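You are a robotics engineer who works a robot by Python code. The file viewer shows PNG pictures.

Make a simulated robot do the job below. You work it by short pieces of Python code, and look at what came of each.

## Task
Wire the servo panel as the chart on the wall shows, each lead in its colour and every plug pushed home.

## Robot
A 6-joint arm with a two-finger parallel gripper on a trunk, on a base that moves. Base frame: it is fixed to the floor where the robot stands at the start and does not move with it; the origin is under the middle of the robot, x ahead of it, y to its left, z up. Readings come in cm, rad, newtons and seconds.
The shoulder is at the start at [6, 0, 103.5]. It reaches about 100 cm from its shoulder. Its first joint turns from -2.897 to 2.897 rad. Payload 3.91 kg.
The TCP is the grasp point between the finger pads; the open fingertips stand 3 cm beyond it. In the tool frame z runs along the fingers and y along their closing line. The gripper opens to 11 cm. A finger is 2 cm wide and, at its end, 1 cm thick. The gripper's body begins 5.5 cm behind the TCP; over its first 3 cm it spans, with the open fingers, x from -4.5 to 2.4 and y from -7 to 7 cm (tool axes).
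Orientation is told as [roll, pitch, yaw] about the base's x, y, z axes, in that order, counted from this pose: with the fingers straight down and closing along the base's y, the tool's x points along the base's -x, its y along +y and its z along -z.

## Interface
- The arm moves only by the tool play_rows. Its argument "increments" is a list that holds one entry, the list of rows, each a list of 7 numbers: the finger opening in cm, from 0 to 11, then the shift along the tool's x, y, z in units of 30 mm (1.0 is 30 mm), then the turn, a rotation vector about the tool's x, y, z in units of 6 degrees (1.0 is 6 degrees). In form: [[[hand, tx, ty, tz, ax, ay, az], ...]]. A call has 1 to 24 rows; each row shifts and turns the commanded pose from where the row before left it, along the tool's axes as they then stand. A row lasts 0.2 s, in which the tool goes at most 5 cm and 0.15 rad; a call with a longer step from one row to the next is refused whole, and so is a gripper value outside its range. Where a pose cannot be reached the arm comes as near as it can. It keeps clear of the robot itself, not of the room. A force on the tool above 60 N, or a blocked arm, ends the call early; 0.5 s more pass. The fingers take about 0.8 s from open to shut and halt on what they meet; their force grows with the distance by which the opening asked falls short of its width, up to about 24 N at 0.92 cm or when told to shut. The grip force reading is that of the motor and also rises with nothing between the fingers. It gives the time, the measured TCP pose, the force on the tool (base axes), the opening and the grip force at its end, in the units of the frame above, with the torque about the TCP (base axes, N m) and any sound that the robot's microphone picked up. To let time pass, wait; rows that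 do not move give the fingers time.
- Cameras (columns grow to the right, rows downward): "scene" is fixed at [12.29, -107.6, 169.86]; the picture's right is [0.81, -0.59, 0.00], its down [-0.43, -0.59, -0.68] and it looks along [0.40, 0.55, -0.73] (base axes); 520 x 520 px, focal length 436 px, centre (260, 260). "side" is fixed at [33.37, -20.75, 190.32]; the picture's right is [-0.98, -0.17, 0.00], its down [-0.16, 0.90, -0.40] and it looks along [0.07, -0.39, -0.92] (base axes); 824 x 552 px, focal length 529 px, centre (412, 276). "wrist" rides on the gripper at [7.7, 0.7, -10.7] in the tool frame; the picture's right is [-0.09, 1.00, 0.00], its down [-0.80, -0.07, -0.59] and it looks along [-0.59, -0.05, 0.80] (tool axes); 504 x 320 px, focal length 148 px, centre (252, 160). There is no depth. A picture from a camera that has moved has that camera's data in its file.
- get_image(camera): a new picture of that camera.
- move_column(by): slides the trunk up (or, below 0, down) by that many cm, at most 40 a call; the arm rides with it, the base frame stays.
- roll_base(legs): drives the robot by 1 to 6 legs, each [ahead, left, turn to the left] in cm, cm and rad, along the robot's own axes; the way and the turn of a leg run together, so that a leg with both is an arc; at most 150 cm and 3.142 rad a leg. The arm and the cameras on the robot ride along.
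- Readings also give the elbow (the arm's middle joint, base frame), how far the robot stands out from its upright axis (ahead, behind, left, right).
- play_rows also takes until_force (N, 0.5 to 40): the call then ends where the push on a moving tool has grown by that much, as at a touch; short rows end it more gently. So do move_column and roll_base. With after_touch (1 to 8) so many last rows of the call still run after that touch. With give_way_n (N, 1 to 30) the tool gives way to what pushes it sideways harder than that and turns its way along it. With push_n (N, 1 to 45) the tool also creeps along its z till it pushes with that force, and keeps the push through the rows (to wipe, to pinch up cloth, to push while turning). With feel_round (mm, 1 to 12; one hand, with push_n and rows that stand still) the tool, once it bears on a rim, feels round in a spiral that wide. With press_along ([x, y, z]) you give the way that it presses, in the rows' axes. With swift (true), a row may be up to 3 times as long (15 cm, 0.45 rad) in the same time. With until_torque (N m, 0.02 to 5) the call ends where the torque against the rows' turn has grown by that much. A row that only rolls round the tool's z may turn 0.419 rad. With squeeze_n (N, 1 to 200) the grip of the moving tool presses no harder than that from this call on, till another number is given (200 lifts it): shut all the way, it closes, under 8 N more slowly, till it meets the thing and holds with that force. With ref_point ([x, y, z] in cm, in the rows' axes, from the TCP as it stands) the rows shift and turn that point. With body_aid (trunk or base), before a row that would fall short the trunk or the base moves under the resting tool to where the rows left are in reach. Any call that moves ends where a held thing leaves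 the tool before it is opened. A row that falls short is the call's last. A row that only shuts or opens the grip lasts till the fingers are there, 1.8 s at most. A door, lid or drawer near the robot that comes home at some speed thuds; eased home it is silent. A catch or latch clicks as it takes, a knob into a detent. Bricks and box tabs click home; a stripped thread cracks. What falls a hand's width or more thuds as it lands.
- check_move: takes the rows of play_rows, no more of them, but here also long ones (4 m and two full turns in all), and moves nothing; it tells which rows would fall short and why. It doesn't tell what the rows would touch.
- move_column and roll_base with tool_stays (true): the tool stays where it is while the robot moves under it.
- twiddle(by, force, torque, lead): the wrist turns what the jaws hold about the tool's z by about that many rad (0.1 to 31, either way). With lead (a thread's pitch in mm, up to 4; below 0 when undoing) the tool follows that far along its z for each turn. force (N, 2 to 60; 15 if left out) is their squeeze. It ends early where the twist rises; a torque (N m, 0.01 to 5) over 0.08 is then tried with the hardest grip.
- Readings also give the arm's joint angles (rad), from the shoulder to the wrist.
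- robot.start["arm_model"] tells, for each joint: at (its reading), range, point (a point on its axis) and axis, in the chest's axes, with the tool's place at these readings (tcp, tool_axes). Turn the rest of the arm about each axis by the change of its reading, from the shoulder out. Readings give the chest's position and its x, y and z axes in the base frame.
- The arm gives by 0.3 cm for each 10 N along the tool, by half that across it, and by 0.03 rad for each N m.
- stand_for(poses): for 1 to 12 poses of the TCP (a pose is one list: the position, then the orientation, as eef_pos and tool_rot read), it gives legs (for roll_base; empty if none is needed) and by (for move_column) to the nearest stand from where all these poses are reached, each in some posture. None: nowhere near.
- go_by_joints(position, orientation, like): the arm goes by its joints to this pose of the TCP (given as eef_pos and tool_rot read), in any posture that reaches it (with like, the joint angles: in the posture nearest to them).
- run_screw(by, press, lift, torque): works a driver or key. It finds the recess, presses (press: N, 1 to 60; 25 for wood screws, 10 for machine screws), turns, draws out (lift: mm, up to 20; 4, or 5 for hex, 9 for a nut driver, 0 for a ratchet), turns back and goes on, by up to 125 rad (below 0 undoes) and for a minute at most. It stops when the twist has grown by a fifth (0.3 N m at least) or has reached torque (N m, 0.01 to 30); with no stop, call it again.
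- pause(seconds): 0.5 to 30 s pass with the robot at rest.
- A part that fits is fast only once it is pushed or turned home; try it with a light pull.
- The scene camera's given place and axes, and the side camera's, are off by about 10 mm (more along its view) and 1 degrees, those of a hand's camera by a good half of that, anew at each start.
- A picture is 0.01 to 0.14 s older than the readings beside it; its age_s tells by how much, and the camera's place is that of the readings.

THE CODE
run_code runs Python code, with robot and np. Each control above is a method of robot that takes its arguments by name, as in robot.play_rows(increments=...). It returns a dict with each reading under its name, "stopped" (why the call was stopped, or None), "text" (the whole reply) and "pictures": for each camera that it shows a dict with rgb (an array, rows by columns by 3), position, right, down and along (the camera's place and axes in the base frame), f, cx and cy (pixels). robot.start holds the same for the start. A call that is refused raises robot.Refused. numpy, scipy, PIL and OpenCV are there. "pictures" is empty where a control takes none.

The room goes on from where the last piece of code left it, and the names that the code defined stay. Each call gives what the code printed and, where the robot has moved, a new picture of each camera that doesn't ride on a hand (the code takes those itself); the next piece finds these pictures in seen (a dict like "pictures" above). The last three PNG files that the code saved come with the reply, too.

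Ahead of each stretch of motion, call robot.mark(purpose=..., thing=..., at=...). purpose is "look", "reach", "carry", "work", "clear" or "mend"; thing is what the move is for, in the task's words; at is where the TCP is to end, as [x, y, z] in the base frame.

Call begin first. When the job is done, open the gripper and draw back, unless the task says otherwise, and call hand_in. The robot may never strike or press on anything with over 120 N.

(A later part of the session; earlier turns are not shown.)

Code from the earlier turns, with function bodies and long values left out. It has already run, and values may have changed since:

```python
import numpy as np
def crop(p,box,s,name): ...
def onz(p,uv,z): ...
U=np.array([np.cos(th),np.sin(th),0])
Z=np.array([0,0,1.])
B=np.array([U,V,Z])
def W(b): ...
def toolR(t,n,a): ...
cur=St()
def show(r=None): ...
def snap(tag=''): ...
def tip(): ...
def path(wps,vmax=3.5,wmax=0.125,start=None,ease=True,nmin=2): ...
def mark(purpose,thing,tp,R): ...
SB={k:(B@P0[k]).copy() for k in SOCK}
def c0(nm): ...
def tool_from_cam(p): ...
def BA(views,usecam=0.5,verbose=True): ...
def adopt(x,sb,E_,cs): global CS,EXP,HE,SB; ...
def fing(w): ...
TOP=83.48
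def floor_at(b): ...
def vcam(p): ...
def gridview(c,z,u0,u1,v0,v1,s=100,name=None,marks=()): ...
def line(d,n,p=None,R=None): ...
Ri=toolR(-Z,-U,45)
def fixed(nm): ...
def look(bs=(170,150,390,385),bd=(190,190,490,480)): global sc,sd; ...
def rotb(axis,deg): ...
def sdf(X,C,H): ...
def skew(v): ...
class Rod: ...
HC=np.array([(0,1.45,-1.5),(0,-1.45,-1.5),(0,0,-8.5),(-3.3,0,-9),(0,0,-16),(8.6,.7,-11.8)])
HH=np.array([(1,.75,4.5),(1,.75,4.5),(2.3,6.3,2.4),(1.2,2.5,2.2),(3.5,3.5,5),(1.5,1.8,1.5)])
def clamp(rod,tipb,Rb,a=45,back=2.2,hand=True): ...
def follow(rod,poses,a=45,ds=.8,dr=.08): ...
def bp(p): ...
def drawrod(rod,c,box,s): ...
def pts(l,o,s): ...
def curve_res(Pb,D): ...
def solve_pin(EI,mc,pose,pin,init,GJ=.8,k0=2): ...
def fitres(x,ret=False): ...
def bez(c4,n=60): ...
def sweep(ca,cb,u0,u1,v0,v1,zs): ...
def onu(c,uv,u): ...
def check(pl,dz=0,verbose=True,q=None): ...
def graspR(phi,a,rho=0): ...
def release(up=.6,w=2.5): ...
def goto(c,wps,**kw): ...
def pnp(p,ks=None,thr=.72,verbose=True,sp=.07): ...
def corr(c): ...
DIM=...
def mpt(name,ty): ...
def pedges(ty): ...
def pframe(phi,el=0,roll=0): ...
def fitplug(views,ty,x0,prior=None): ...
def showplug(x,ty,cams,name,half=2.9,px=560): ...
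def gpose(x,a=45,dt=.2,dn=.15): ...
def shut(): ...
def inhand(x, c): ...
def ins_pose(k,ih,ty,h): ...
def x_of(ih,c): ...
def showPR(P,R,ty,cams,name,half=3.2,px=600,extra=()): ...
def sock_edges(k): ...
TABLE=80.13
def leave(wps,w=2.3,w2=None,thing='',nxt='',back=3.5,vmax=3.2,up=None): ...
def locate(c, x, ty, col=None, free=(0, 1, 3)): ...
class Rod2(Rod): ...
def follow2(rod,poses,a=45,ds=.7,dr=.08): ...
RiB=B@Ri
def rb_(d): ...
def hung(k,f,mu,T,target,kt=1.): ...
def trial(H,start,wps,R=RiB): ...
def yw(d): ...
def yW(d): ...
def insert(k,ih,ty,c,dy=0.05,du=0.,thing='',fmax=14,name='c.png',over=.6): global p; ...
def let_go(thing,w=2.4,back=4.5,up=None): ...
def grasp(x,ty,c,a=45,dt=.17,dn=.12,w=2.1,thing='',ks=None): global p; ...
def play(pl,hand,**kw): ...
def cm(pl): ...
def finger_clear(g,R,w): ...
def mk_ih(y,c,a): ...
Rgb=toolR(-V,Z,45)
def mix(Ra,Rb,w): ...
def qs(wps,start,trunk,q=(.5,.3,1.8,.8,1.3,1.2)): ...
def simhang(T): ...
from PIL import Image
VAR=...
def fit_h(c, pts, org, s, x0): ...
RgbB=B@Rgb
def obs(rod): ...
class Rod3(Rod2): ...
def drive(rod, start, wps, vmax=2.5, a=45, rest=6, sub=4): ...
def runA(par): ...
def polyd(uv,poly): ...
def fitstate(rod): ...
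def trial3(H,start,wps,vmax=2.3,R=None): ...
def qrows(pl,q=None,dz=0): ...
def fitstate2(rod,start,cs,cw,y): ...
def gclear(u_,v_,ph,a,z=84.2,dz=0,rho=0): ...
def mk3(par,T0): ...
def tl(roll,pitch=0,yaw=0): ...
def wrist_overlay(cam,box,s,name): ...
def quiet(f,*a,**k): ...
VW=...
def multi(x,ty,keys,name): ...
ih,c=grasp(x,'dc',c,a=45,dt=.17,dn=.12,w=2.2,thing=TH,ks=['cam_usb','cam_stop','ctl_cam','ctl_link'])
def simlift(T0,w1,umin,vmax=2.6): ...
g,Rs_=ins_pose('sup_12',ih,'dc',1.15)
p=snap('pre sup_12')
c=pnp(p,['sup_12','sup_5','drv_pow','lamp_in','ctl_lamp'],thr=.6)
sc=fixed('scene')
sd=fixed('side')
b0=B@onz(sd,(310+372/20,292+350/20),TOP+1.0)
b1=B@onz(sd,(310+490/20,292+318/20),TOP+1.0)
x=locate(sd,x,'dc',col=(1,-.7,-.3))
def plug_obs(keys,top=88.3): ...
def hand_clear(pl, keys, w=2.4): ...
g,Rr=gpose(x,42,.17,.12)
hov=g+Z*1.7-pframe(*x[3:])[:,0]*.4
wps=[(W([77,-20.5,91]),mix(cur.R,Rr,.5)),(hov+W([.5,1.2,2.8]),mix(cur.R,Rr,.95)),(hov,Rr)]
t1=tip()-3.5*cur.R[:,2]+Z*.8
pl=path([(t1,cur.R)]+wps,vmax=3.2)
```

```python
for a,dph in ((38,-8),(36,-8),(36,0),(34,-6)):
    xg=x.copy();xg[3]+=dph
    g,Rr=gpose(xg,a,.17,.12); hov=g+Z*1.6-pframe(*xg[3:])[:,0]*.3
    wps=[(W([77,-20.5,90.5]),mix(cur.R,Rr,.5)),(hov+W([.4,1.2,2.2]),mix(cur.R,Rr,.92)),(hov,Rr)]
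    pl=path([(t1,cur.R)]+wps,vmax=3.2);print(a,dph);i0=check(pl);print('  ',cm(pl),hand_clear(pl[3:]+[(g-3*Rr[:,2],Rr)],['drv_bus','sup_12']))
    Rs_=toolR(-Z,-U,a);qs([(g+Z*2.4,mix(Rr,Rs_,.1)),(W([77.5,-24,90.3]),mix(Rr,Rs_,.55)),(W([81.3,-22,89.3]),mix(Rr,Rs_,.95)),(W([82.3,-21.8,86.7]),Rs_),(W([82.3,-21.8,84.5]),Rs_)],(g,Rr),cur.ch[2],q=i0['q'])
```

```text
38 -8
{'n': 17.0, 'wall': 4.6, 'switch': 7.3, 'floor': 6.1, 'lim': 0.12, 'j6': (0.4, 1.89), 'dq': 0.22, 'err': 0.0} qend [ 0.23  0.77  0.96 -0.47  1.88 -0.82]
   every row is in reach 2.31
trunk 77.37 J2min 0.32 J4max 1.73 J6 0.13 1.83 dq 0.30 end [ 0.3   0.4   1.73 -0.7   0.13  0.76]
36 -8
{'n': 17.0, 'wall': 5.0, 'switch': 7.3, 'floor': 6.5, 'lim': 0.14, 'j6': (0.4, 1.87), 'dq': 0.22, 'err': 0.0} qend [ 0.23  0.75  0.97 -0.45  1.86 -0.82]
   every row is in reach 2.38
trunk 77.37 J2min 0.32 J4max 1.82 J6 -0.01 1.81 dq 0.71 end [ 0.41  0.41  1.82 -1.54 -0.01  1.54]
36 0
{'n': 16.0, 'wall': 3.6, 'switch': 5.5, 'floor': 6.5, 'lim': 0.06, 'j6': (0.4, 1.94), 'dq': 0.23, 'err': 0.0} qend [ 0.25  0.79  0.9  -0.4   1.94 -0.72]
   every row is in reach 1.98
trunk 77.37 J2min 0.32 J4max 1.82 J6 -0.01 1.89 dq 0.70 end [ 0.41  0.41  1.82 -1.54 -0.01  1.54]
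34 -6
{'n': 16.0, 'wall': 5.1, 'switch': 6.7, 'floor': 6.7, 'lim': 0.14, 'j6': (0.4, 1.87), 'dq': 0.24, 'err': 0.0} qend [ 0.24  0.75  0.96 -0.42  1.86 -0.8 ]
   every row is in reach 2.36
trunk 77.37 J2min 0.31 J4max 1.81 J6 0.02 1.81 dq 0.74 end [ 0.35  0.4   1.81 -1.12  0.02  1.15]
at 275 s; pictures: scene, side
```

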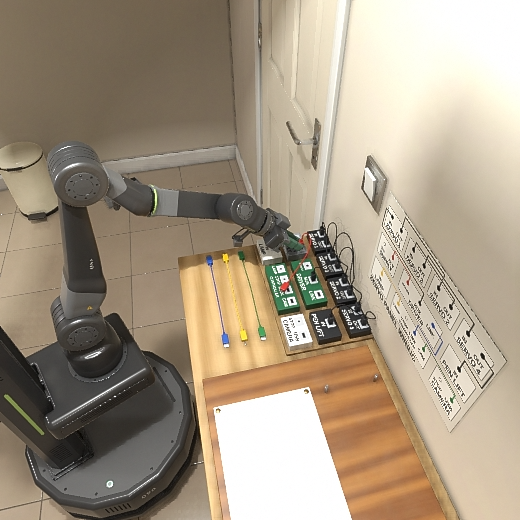

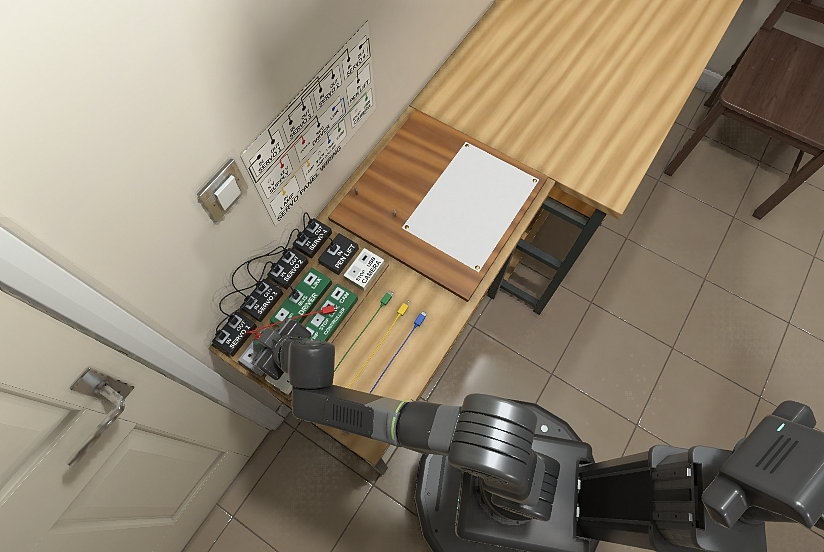

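```python
xg=x.copy();xg[3]-=10
g,Rr=gpose(xg,42,.17,.12); hov=g+Z*1.6-pframe(*xg[3:])[:,0]*.3
wps=[(W([77,-20.5,90.5]),mix(cur.R,Rr,.5)),(hov+W([.4,1.2,2.2]),mix(cur.R,Rr,.92)),(hov,Rr)]
pl=path([(t1,cur.R)]+wps,vmax=3.2);i0=check(pl);t_=cm(pl);print(t_,hand_clear(pl[3:]+[(g-3*Rr[:,2],Rr)],['drv_bus','sup_12']));assert 'every' in t_
r=leave(wps,w=2.3,w2=2.5,thing='red lead plug in SUPPLY 12 V',nxt='free plug of the red lead, for DRIVER POWER')
KC=['ctl_lamp','ctl_stop','ctl_cam','cam_usb','cam_stop','drv_link','lamp_in']
p=snap('hov red a'); c=pnp(p,KC)
Image.fromarray(p['rgb']).resize((1512,960),Image.LANCZOS).save('b.png')
sd=fixed('side');sc=fixed('scene')
x=locate(c,x,'dc',col=(1,-.7,-.3)); showplug(x,'dc',[c,sc],'a.png')
```

```text
{'n': 17.0, 'wall': 4.2, 'switch': 8.2, 'floor': 5.5, 'lim': 0.1, 'j6': (0.4, 1.9), 'dq': 0.23, 'err': 0.0} qend [ 0.21  0.78  0.97 -0.53  1.9  -0.84]
every row is in reach 2.33
{'n': 20.0, 'wall': 4.2, 'switch': 8.2, 'floor': 5.5, 'lim': 0.1, 'j6': (0.39, 1.9), 'dq': 0.22, 'err': 0.01} qend [ 0.21  0.78  0.97 -0.53  1.9  -0.84]
t 280.3 tip [ 74.62 -27.81  85.81] F [0.11 1.02 0.2 ] T [ 0.    0.02 -0.03] w 2.5 0.0 q [ 0.21  0.78  0.98 -0.53  1.9  -0.83] ch 77.4 stop None
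pnp {'ctl_cam': 0.02, 'cam_usb': 0.03, 'cam_stop': 0.04, 'drv_link': 0.09} corr [-0.06 -0.   -0.03] tip [ 74.52 -27.83  85.73]
located [ 74.46 -27.97  83.98 -46.81   0.     0.  ] 57.7
at 280 s; pictures: scene, side, b.png, a.png
```

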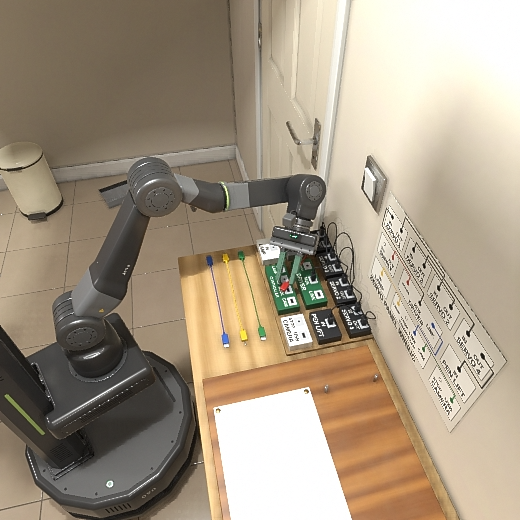

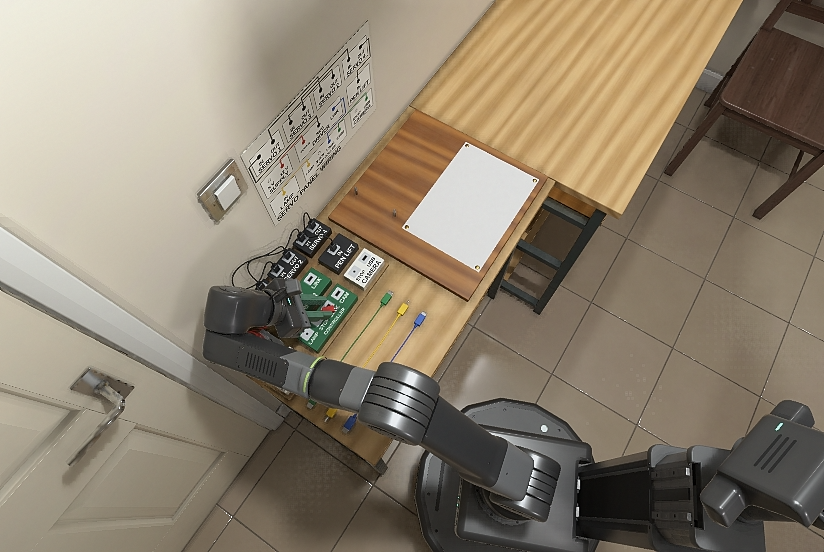

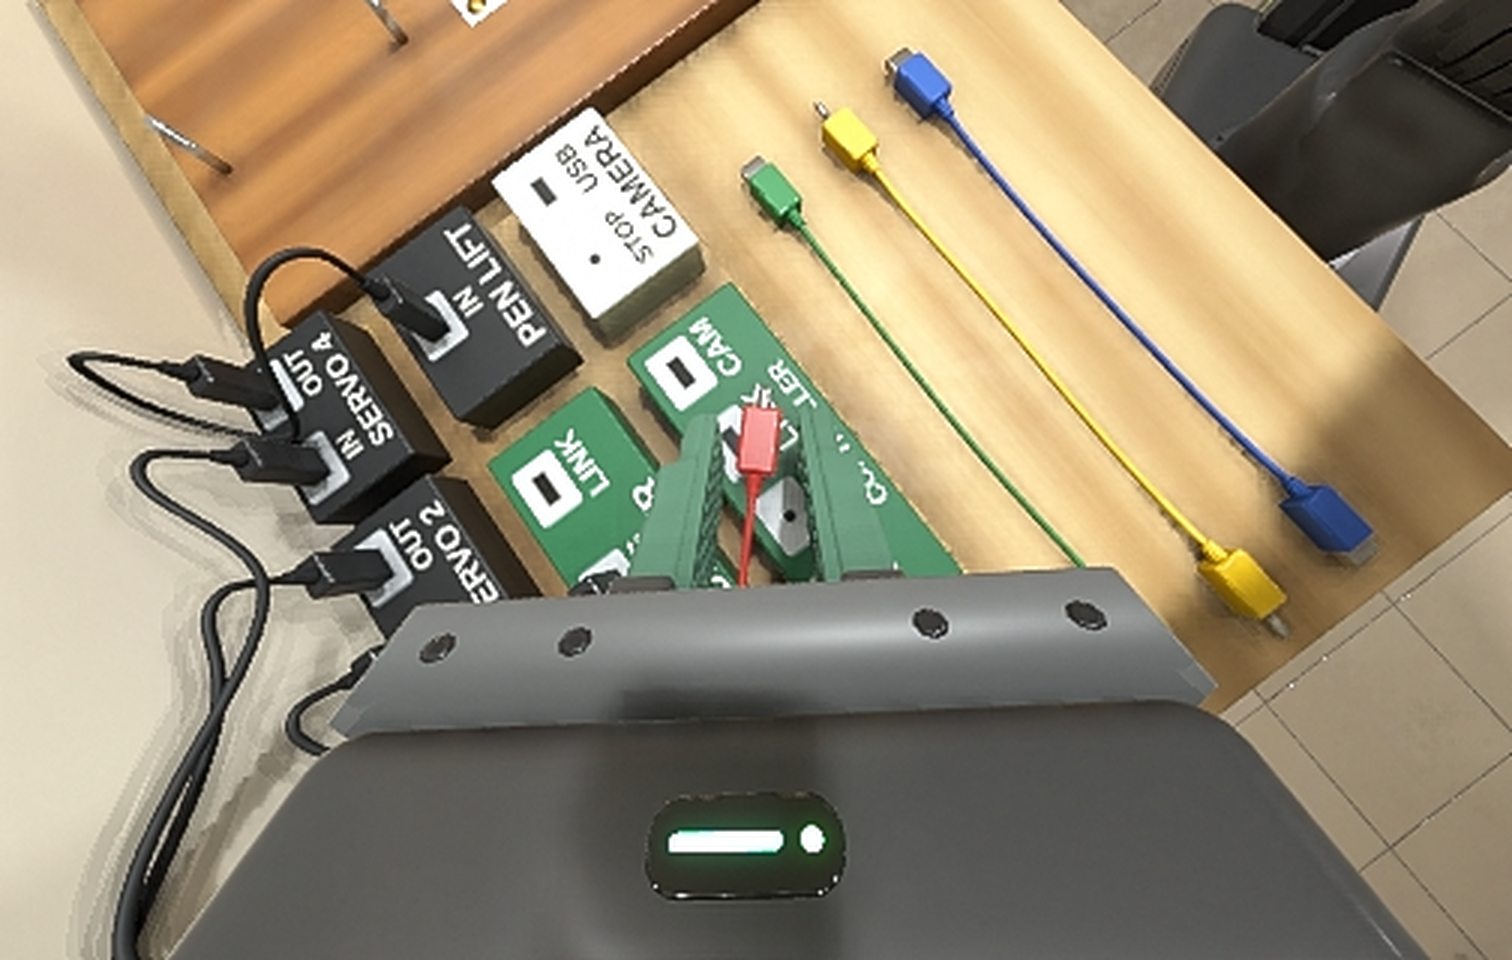

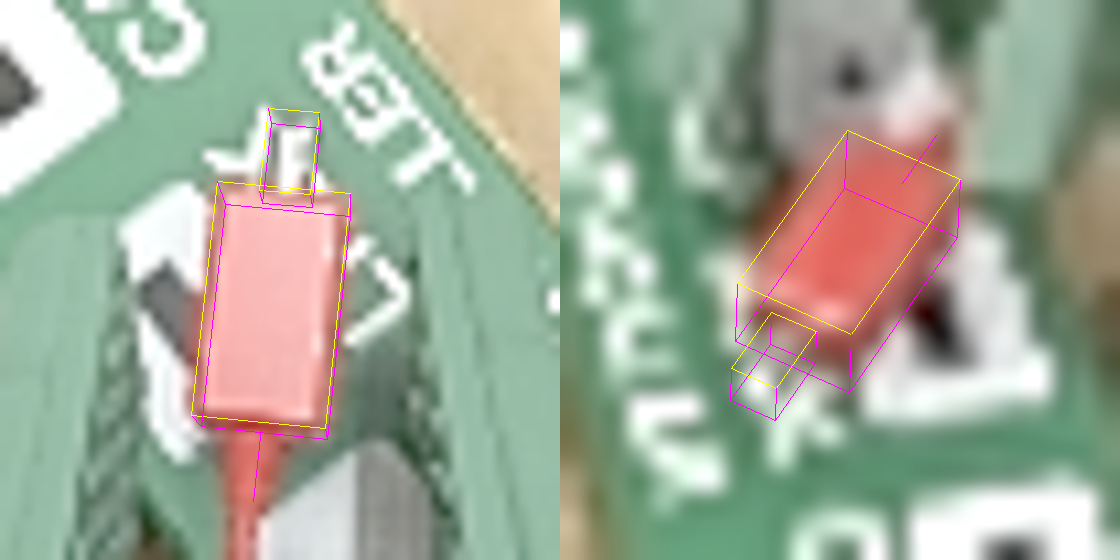

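```python
xg=x.copy();xg[3]=-57
ih,c=grasp(xg,'dc',c,a=42,dt=.17,dn=.12,w=2.5,thing='free plug of the red lead, for DRIVER POWER',ks=KC)
y=locate(c,xg,'dc',col=(1,-.7,-.3));ih=mk_ih(y,c,42)
showPR(*x_of(ih,c),'dc',[c],'c.png')
g,Rs_=ins_pose('drv_pow',ih,'dc',1.15);print(B@g)
R0_=cur.R.copy()
wps=[(tip()+W([0,.3,2.4]),mix(R0_,Rs_,.1)),(W([77.3,-24.3,90.3]),mix(R0_,Rs_,.55)),(W([81.2,-22,89.4]),mix(R0_,Rs_,.95)),(g,Rs_)]
pl=path(wps,vmax=2.4);i0=check(pl);print(cm(pl),hand_clear(pl+[(pl[-1][0]-Z*2.2,Rs_)],['drv_bus','sup_12'],1.4))
```

```text
{'n': 3.0, 'wall': 4.2, 'switch': 9.7, 'floor': 4.0, 'lim': 0.12, 'j6': (1.86, 1.88), 'dq': 0.02, 'err': 0.01} qend [ 0.21  0.78  1.01 -0.53  1.86 -0.82]
t 282.1 tip [ 74.36 -28.13  84.15] F [-0.08  0.95  2.7 ] T [-0.05 -0.01 -0.02] w 1.42 23.7 q [ 0.21  0.78  1.02 -0.53  1.86 -0.82] ch 77.4 stop None
pnp {'ctl_cam': 0.03, 'cam_usb': 0.05, 'cam_stop': 0.02, 'drv_link': 0.02} corr [-0.01 -0.01  0.01] tip [ 74.34 -28.07  84.03]
in hand t,n -0.15813520020160662 -0.05188998460140532
located [ 74.31 -28.07  83.98 -56.08   0.     0.  ] 64.1
in hand t,n 0.012966196862500511 -0.053090545192922514
[ 82.43 -21.85  86.79]
{'n': 17.0, 'wall': 4.8, 'switch': 8.0, 'floor': 5.1, 'lim': 0.15, 'j6': (0.35, 1.85), 'dq': 0.15, 'err': 0.0} qend [ 0.28  0.37  1.6  -0.28  0.35  0.35]
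every row is in reach 1.96
at 282 s; pictures: scene, side, c.png
```

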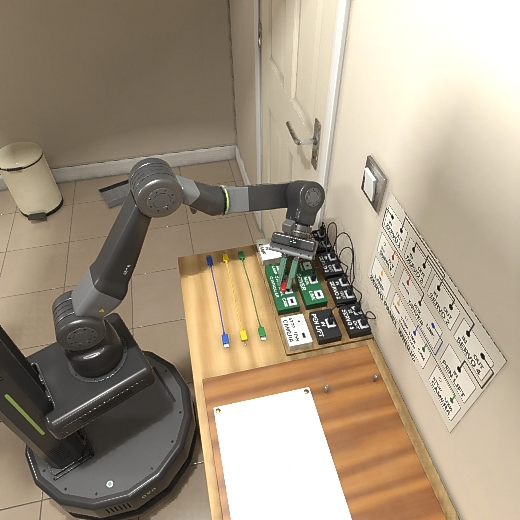

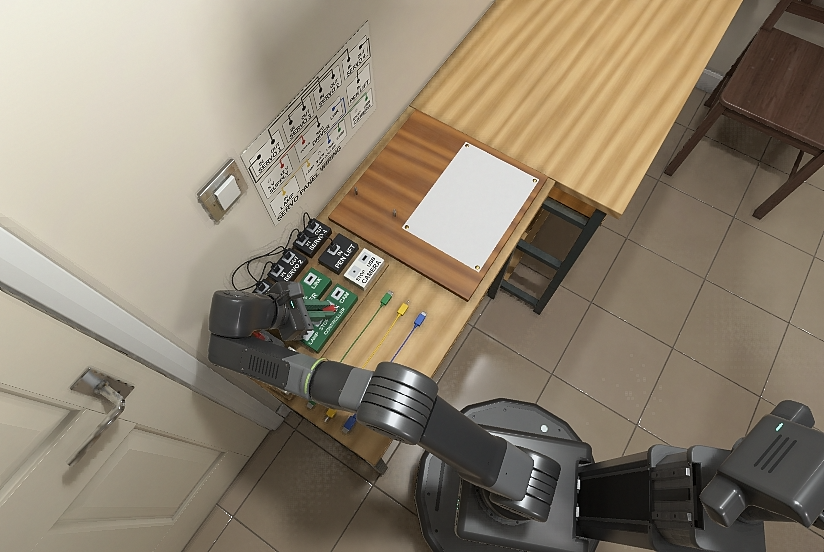

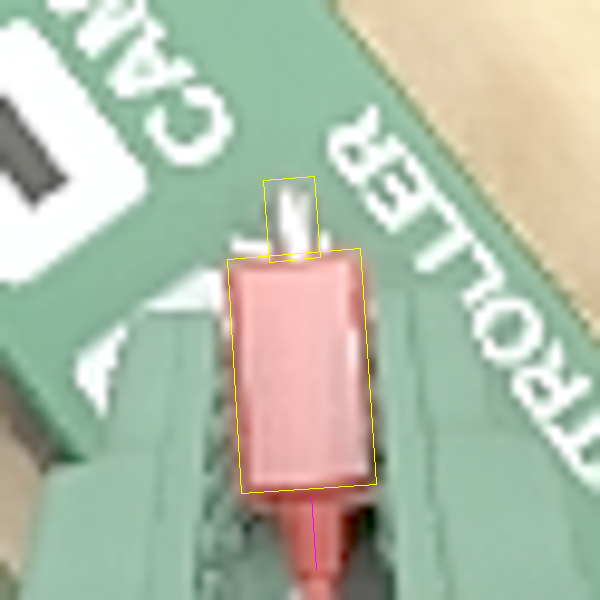

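```python
ih=(ih[0]-.05*ih[1][:,2]-.06*ih[1][:,0],ih[1])
g,Rs_=ins_pose('drv_pow',ih,'dc',1.15);wps[-1]=(g,Rs_);pl=path(wps,vmax=2.4)
mark('carry','red lead plug to DRIVER POWER',g,Rs_);r=play(pl,0);show()
p=snap('pre drv_pow');c=pnp(p,['drv_pow','ctl_lamp','ctl_stop','lamp_in','drv_link','ctl_link','sup_5'],thr=.6)
showPR(*x_of(ih,c),'dc',[c],'c.png',extra=sock_edges('drv_pow'))
sc=fixed('scene'); sd=fixed('side');crop(sc,(240,210,370,340),7,'a.png');Image.fromarray(p['rgb']).resize((1512,960),Image.LANCZOS).save('b.png')
```

```text
t 286.0 tip [ 82.34 -21.75  86.51] F [ 0.14  0.17 -0.8 ] T [ 0.03 -0.01  0.02] w 1.42 23.7 q [ 0.28  0.37  1.6  -0.28  0.35  0.36] ch 77.4 stop None
pnp {'drv_pow': 0.32, 'ctl_lamp': 0.03, 'ctl_stop': 0.08, 'lamp_in': 0.07, 'drv_link': 0.24, 'ctl_link': 0.26, 'sup_5': 0.05} corr [-0.03 -0.08  0.05] tip [ 82.34 -21.84  86.62]
at 286 s; pictures: scene, side, c.png, a.png, b.png
```

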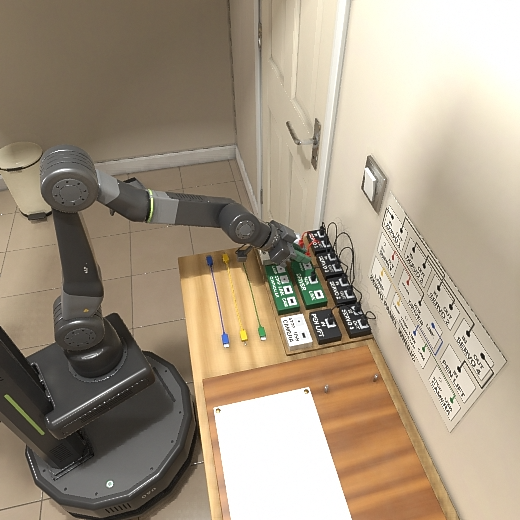

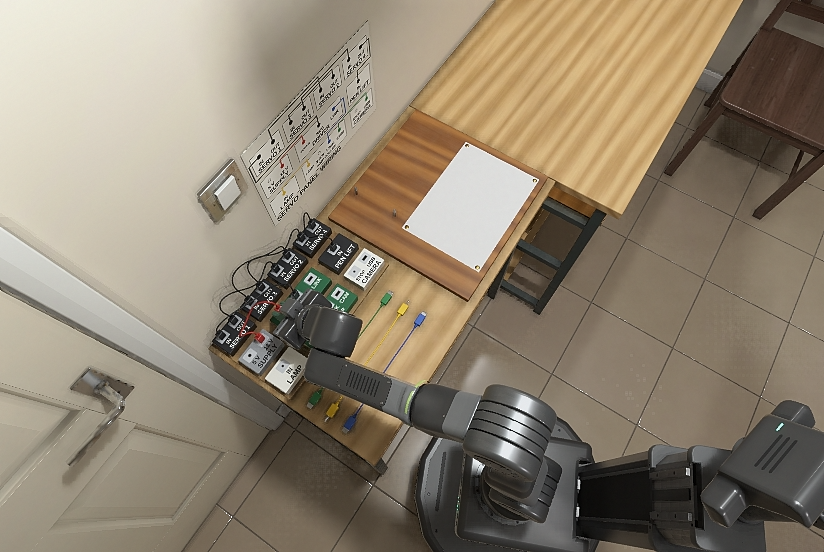

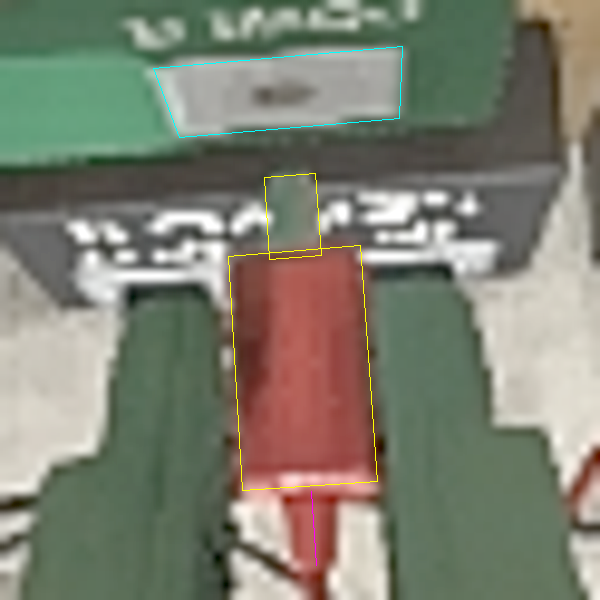

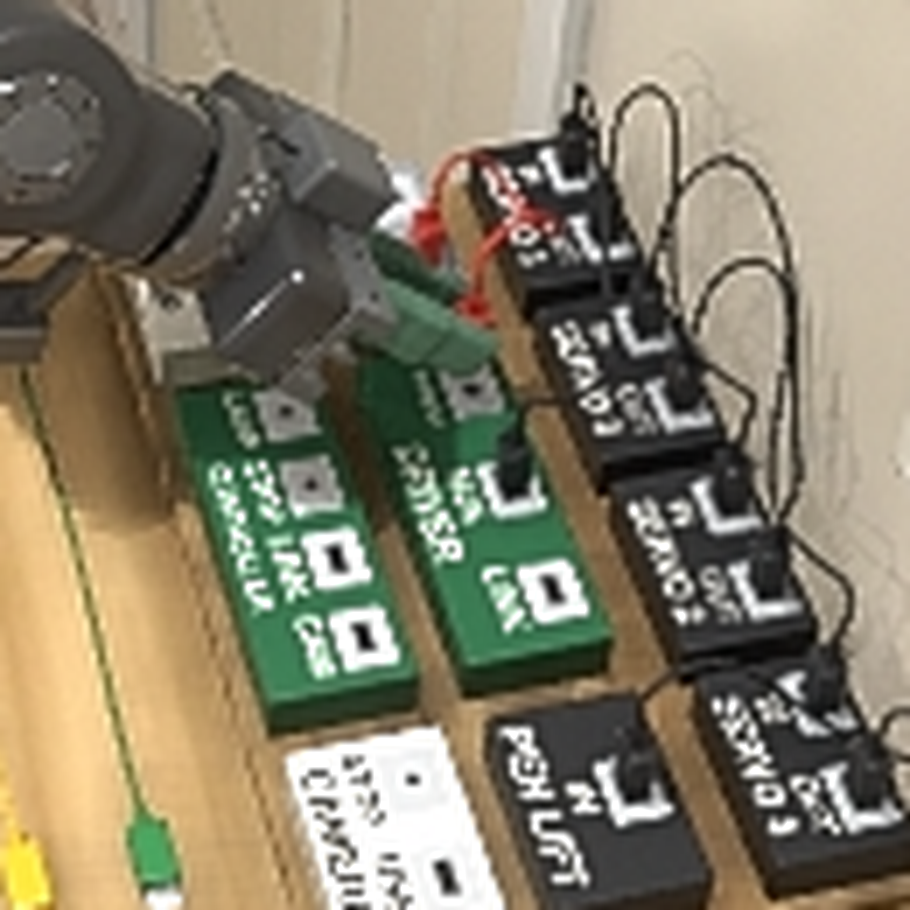

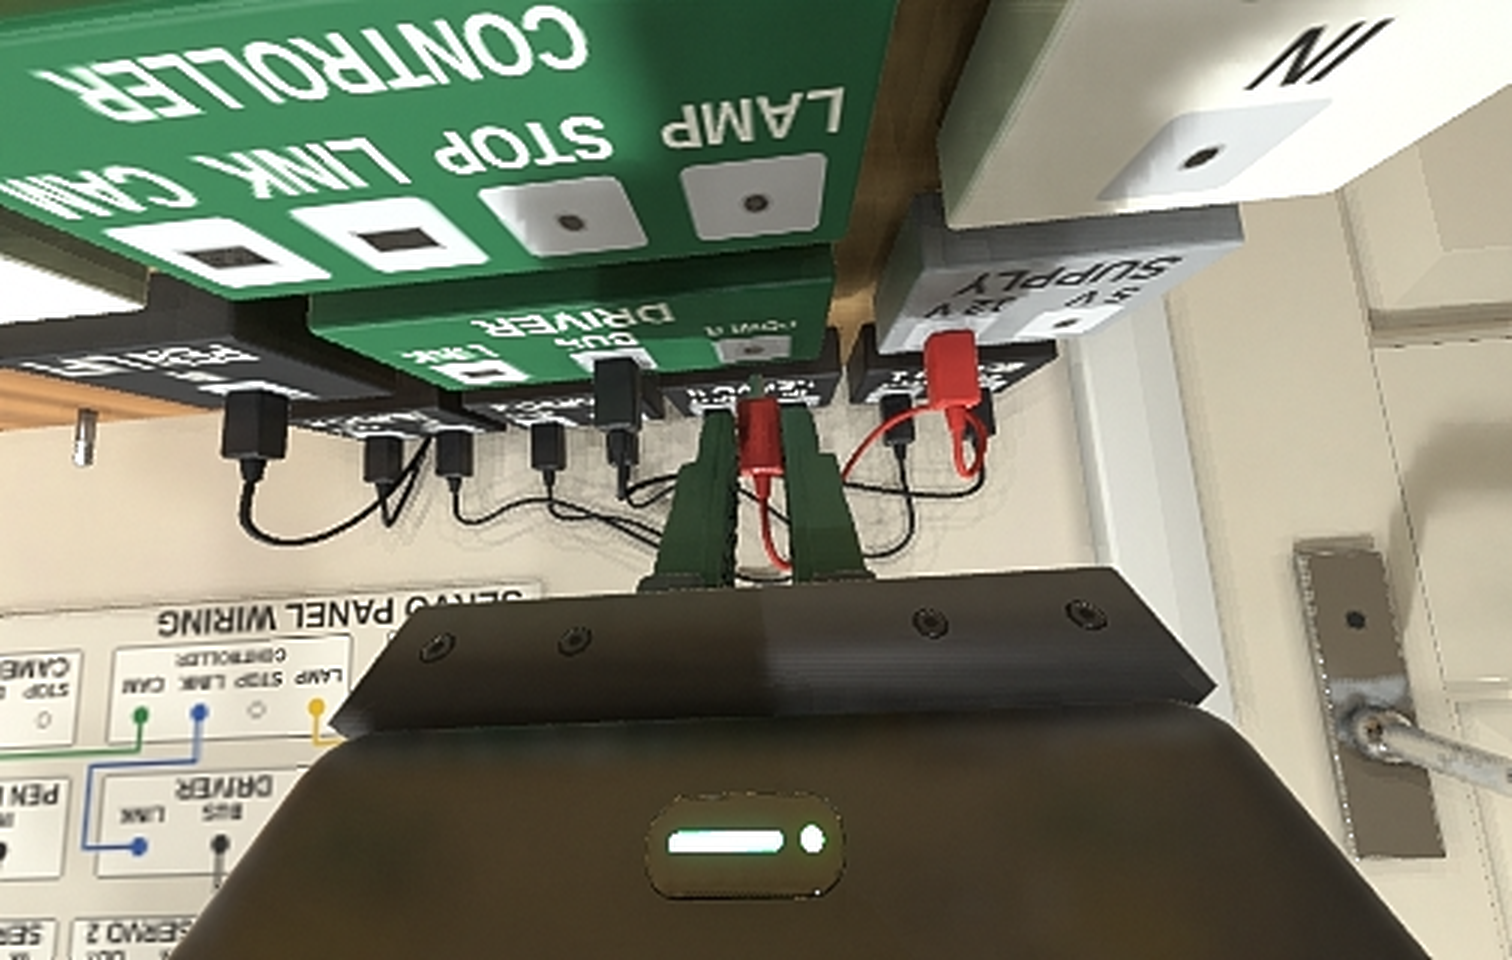

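```python
r=insert('drv_pow',ih,'dc',c,thing='red lead plug into DRIVER POWER',over=.55,fmax=15)
```

```text
offset [ 0.04 -0.02 -1.04]
t 288.7 tip [ 82.41 -21.76  84.7 ] F [ 0.18 -0.68 11.  ] T [-0.04 -0.24  0.02] w 1.42 24.7 q [ 0.28  0.4   1.65 -0.36  0.27  0.44] ch 77.3 stop None
depth 0.77 of 0.9 heard snap
at 289 s; pictures: scene, side, c.png
```

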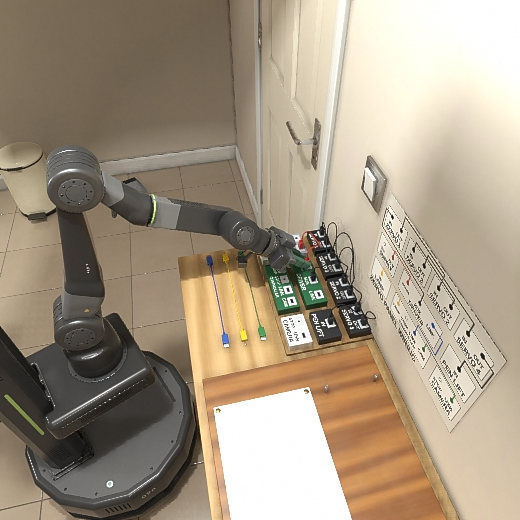

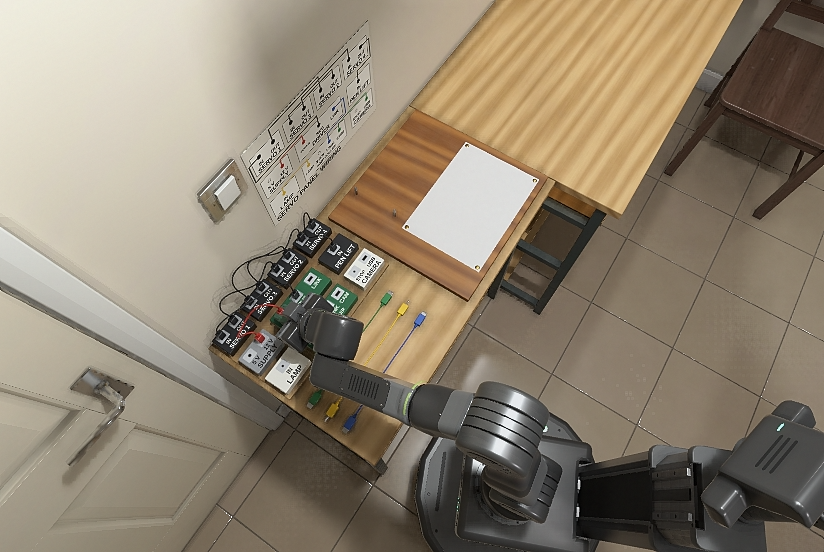

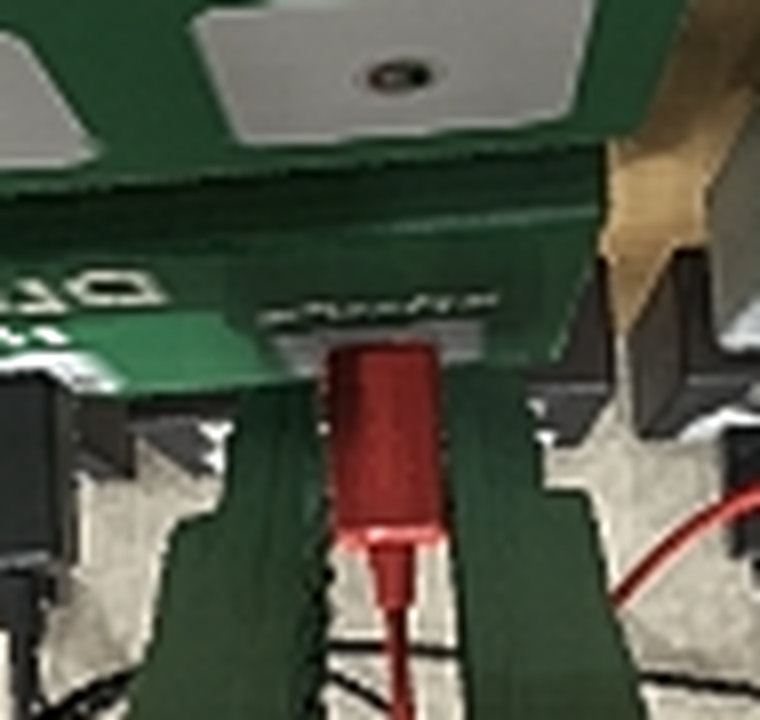

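```python
x=np.array([57.35,-37.8,TABLE+.43,-90,0,0.]);multi(x,'usb',['hov red b','hov k1b','regrip2','k3b'],'a.png')
g,Rr=gpose(x,45,.17,.19); hov=g+Z*1.7-pframe(*x[3:])[:,0]*.4
wps=[(W([74,-24.5,90.5]),mix(cur.R,Rr,.22)),(W([63.5,-32,89.5]),mix(cur.R,Rr,.72)),(hov+W([1.2,1.5,3.0]),Rr),(hov,Rr)]
t1=tip()-3.5*cur.R[:,2]+Z*.8
pl=path([(t1,cur.R)]+wps,vmax=3.4);i0=check(pl);print(cm(pl))
w1=[(W([57.35,-37,83.8]),Rgb),(W([57.1,-31,91.5]),mix(Rgb,Ri,.08)),(W([57.1,-31,103]),mix(Rgb,Ri,.16)),(W([59.3,-34,106.2]),mix(Rgb,Ri,.32)),(W([65,-40,105.7]),mix(Rgb,Ri,.68)),(W([69.8,-45,104.7]),Ri)]
q2=qs(w1,(g,Rr),cur.ch[2],q=i0['q']);print(len(path(w1,vmax=2.8,start=(g,Rr))))
H3=simlift((B@g,RgbB),w1,60.7)
E6=[(82.3,-31.8,86.6),(82.3,-31.8,84.6)]
VAR.update({'L1':[(71.3,-43.5,102.5),(76.5,-38,96.5),(81.2,-33,89.8)],'L2':[(71.5,-43.5,102.8),(78,-36.5,98),(82.3,-31.8,91)]})
for n in('L1','L2'):
    print(n);trial3(H3,(B@w1[-1][0],RiB),VAR[n]+E6,vmax=2)
qs([(W(w),Ri) for w in VAR['L1']+E6],w1[-1],cur.ch[2],q=q2)
```

```text
{'n': 21.0, 'wall': 14.5, 'switch': 19.7, 'floor': 5.1, 'lim': 0.64, 'j6': (0.31, 1.36), 'dq': 0.2, 'err': 0.01} qend [ 0.27  0.27  1.92 -0.84  1.23 -1.03]
every row is in reach
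trunk 77.27 J2min 0.09 J4max 1.93 J6 1.10 1.77 dq 0.10 end [ 0.89  0.17  1.17  0.38  1.1  -0.53]
25
[ 74.  -44.4  86.8 -67.5] min nose z beyond: 81.4
[ 73.8 -44.7  86.5 -73.2] min nose z beyond: 80.3
[ 72.7 -45.2  86.5 -73.4] min nose z beyond: 82.7
[ 71.8 -44.6  86.3 -60.6] min nose z beyond: 82.6
L1
    body [ 75.5 -44.9  84.2] nose [ 73.9 -46.8  84.3] phi -49 el -1 wide [-0.62  0.53 -0.58] roll -35
    body [ 75.3 -44.9  84.3] nose [ 73.4 -46.5  84.3] phi -42 el -2 wide [-0.49  0.51 -0.71] roll -45
    body [ 75.3 -45.4  83.7] nose [ 73.7 -47.2  83.5] phi -47 el 4 wide [-0.69  0.62  0.37] roll 22
    body [ 74.9 -45.3  82. ] nose [ 72.6 -45.4  81. ] phi -2 el 23 wide [-0.04  1.    0.  ] roll 0
L2
    body [ 76.3 -42.1  84.2] nose [ 74.5 -43.6  84.5] phi -40 el -6 wide [-0.59  0.62 -0.52] roll -31
    body [ 76.  -46.   82.7] nose [ 74.6 -47.9  82.2] phi -55 el 12 wide [-0.59  0.57 -0.58] roll -35
    body [ 75.  -45.9  82.7] nose [ 73.3 -47.6  82.1] phi -44 el 13 wide [-0.49  0.69 -0.53] roll -32
    body [ 74.  -45.9  82.8] nose [ 72.4 -47.7  82. ] phi -48 el 18 wide [-0.77  0.62  0.15] roll 9
trunk 77.27 J2min 0.18 J4max 1.48 J6 0.46 1.06 dq 0.08 end [ 0.5   0.42  1.48  0.14  0.46 -0.19]
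at 289 s; pictures: scene, side, t.png, a.png
```

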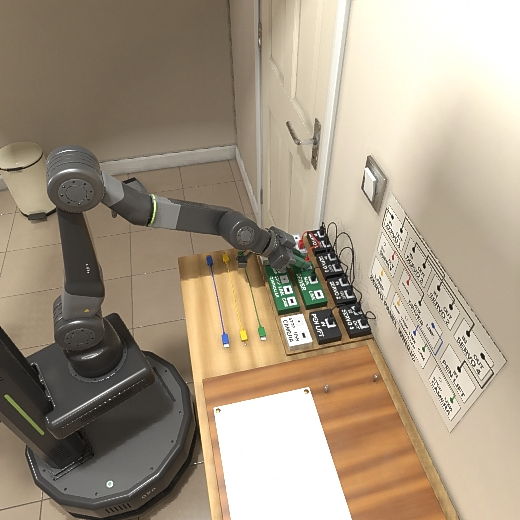

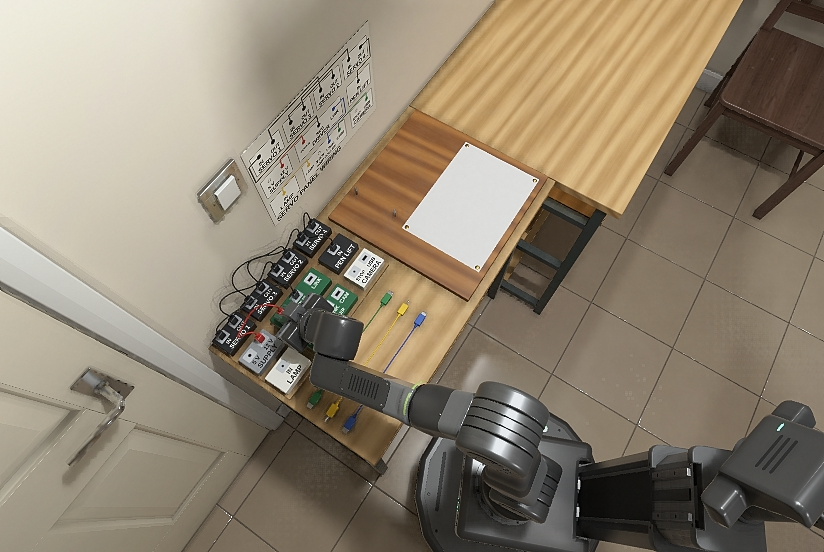

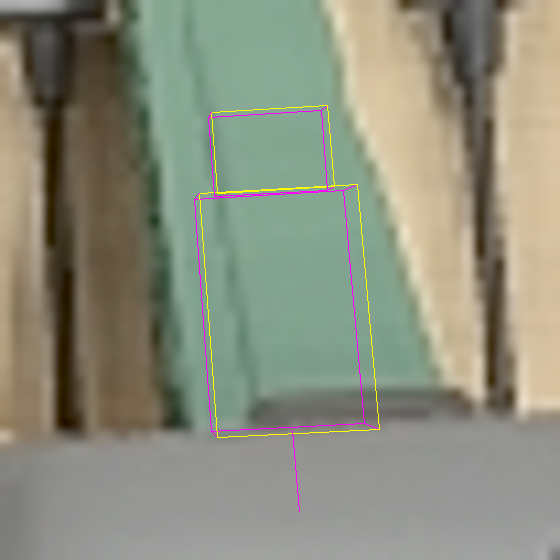

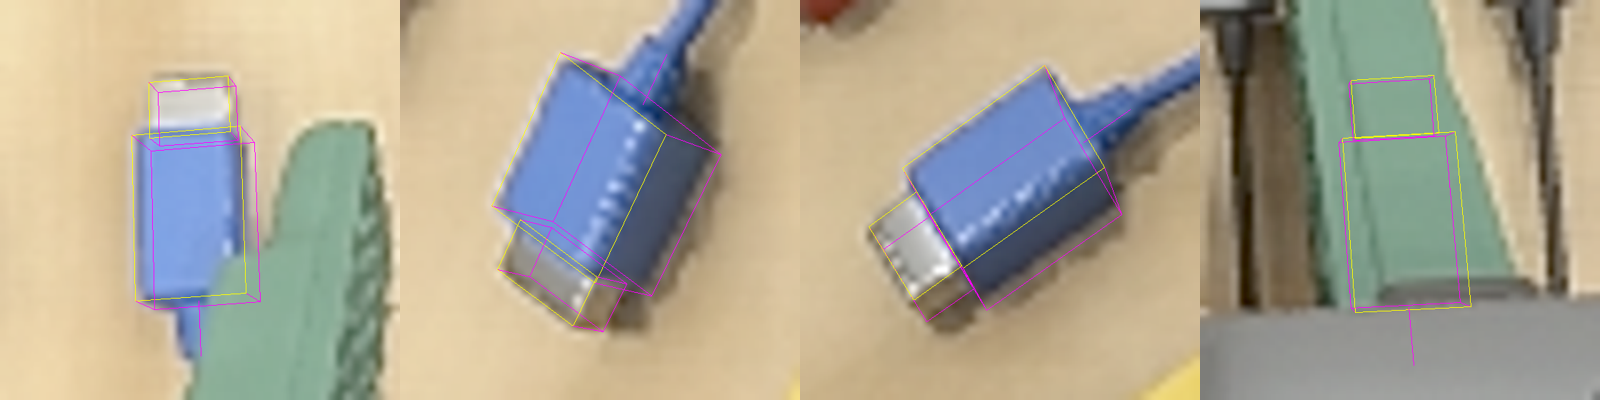

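```python
DIM['usb']=(2.5,1.4,1.0,.85,1.2,.45)
x=np.array([57.3,-37.8,TABLE+.5,-90,0,0.])
g,Rr=gpose(x,45,.17,.14); hov=g+Z*1.7-pframe(*x[3:])[:,0]*.4
wps=[(W([74,-24.5,90.5]),mix(cur.R,Rr,.22)),(W([63.5,-32,89.5]),mix(cur.R,Rr,.72)),(hov+W([1.2,1.5,3.0]),Rr),(hov,Rr)]
r=leave(wps,w=2.3,w2=2.3,thing='red lead plug in DRIVER POWER',nxt='blue lead',vmax=3.4)
KB=['cam_usb','cam_stop','ctl_cam','ctl_link']
p=snap('hov blue b'); c=pnp(p,KB);VW['hov blue b']=c
x=locate(c,x,'usb',col=(-1,0,1)); multi(x,'usb',['hov blue b','hov k1b','regrip2','hov red b'],'a.png')
sc=fixed('scene');sd=fixed('side');crop(sd,(200,200,400,410),5,'b.png')
```

```text
{'n': 24.0, 'wall': 13.5, 'switch': 19.7, 'floor': 5.2, 'lim': 0.64, 'j6': (0.29, 1.36), 'dq': 0.19, 'err': 0.01} qend [ 0.27  0.27  1.92 -0.84  1.23 -1.03]
t 294.7 tip [ 57.27 -37.76  82.61] F [0.37 0.16 0.4 ] T [-0.01 -0.02  0.  ] w 2.28 0.0 q [ 0.28  0.26  1.93 -0.85  1.23 -1.03] ch 77.3 stop None
pnp {'cam_usb': 0.03, 'cam_stop': 0.07, 'ctl_cam': 0.08, 'ctl_link': 0.11} corr [-0.    0.02 -0.05] tip [ 57.25 -37.72  82.51]
located [ 57.34 -37.71  80.63 -90.6    0.     0.  ] 75.6
at 295 s; pictures: scene, side, t.png, a.png, b.png
```

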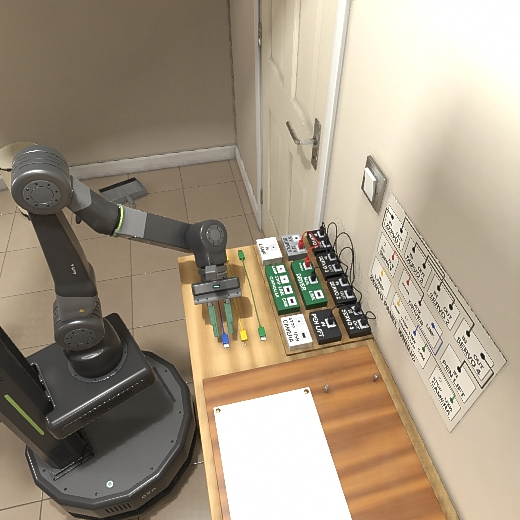

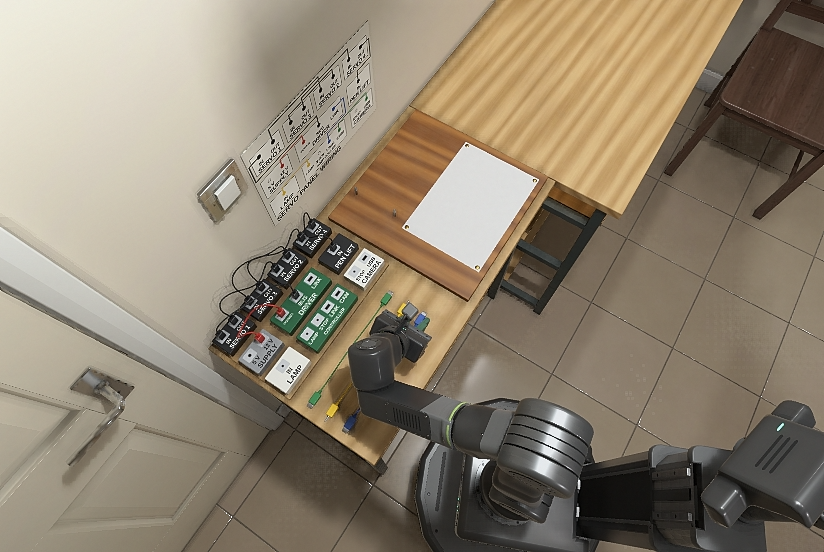

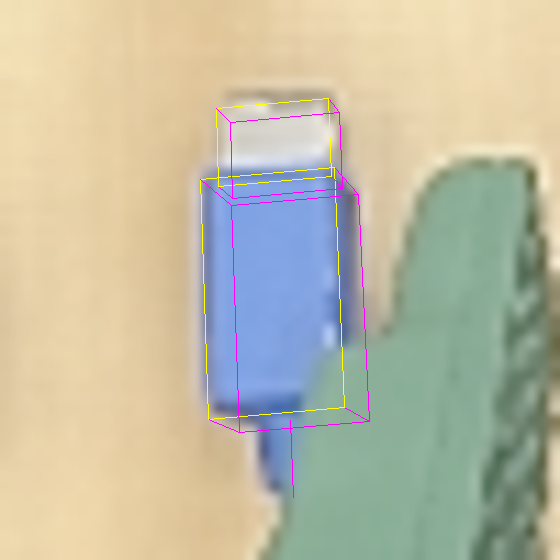

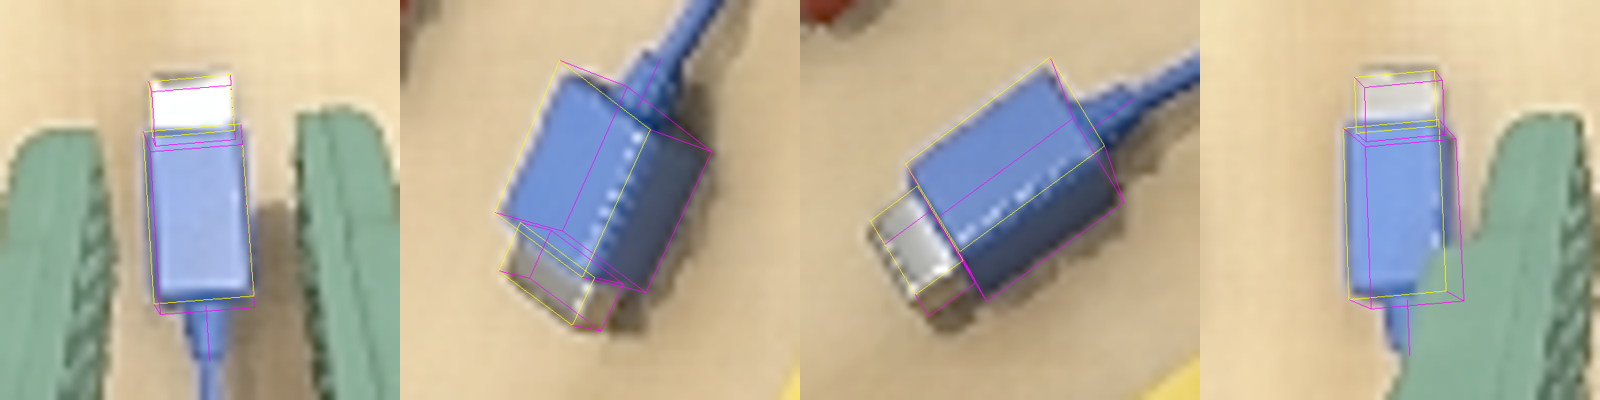

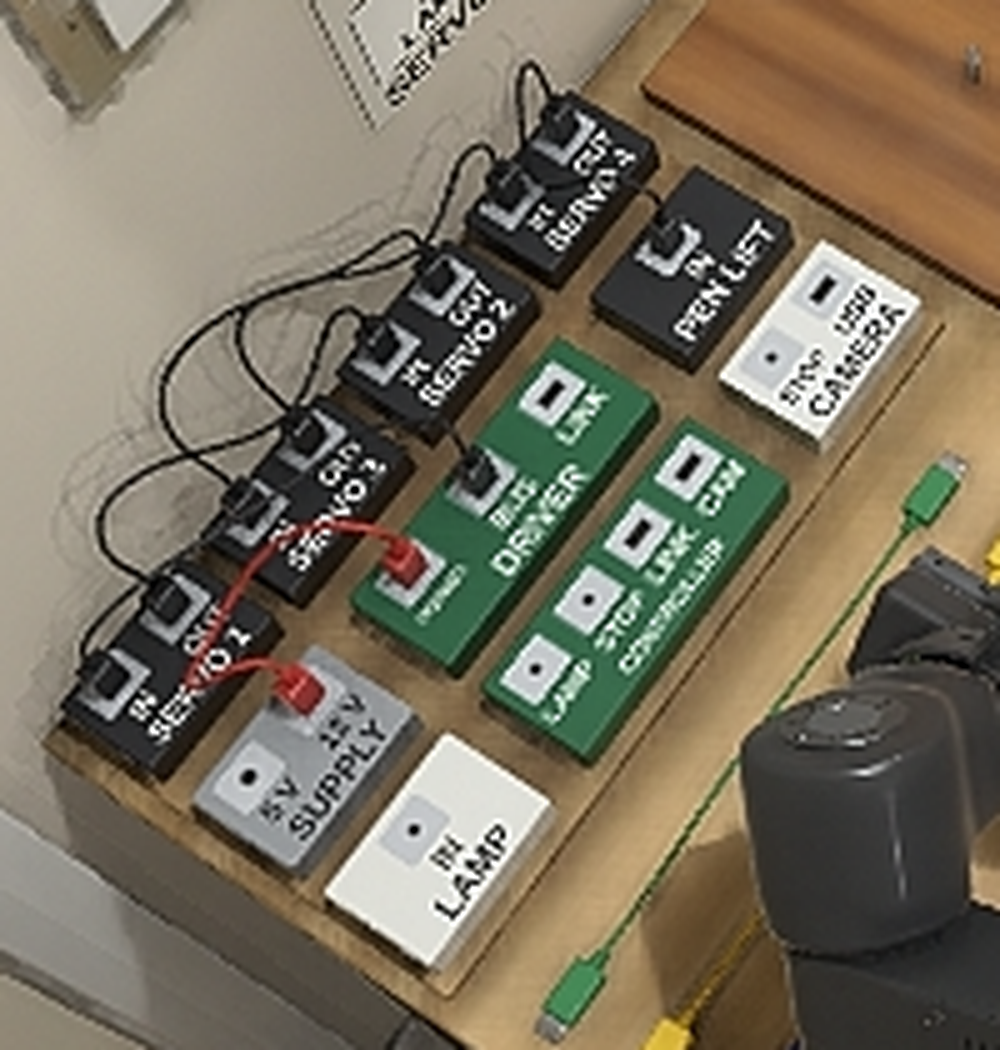

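```python
TH='blue lead'
x[1]=-37.77;x[3]=-90
ih,c=grasp(x,'usb',c,a=45,dt=.17,dn=.13,w=2.2,thing=TH,ks=KB)
showPR(*x_of(ih,c),'usb',[c],'c.png')
w1=[(W([57.3,-37,83.8]),Rgb),(W([57.0,-30.5,91.5]),mix(Rgb,Ri,.07)),(W([56.9,-30,103]),mix(Rgb,Ri,.13)),(W([59,-33,106.4]),mix(Rgb,Ri,.3)),(W([65,-39.5,105.9]),mix(Rgb,Ri,.68)),(W([69.9,-44.3,104.8]),Ri)]
for vm in (2.7,2.8,2.9,3.0,3.1,3.2,3.3):
    pl=path(w1,vmax=vm)
    if len(pl)<=24: break
print(vm);check(pl);print(cm(pl));H3=simlift((B@tip(),RgbB),w1,60.7,vm)
```

```text
{'n': 3.0, 'wall': 28.1, 'switch': 30.0, 'floor': 3.6, 'lim': 0.7, 'j6': (1.19, 1.21), 'dq': 0.02, 'err': 0.01} qend [ 0.29  0.29  1.95 -0.86  1.19 -1.  ]
t 296.9 tip [ 57.46 -37.91  80.83] F [-0.16 -0.39  0.2 ] T [0.   0.   0.04] w 1.37 24.0 q [ 0.29  0.29  1.95 -0.86  1.19 -0.99] ch 77.3 stop None
pnp {'cam_usb': 0.06, 'cam_stop': 0.05, 'ctl_cam': 0.1, 'ctl_link': 0.09} corr [-0.02 -0.02 -0.05] tip [ 57.42 -37.92  80.81]
in hand t,n -0.14645830753329356 -0.18160490388505318
3.2
{'n': 24.0, 'wall': 25.4, 'switch': 24.8, 'floor': 4.9, 'lim': 0.21, 'j6': (1.1, 1.79), 'dq': 0.1, 'err': 0.0} qend [ 0.87  0.17  1.18  0.37  1.1  -0.52]
every row is in reach
[ 74.1 -43.7  86.9 -69.3] min nose z beyond: 81.9
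[ 73.9 -43.9  86.6 -75. ] min nose z beyond: 81.1
[ 72.8 -44.5  86.6 -75. ] min nose z beyond: 82.9
[ 71.9 -43.9  86.4 -63.3] min nose z beyond: 82.9
at 297 s; pictures: scene, side, c.png
```

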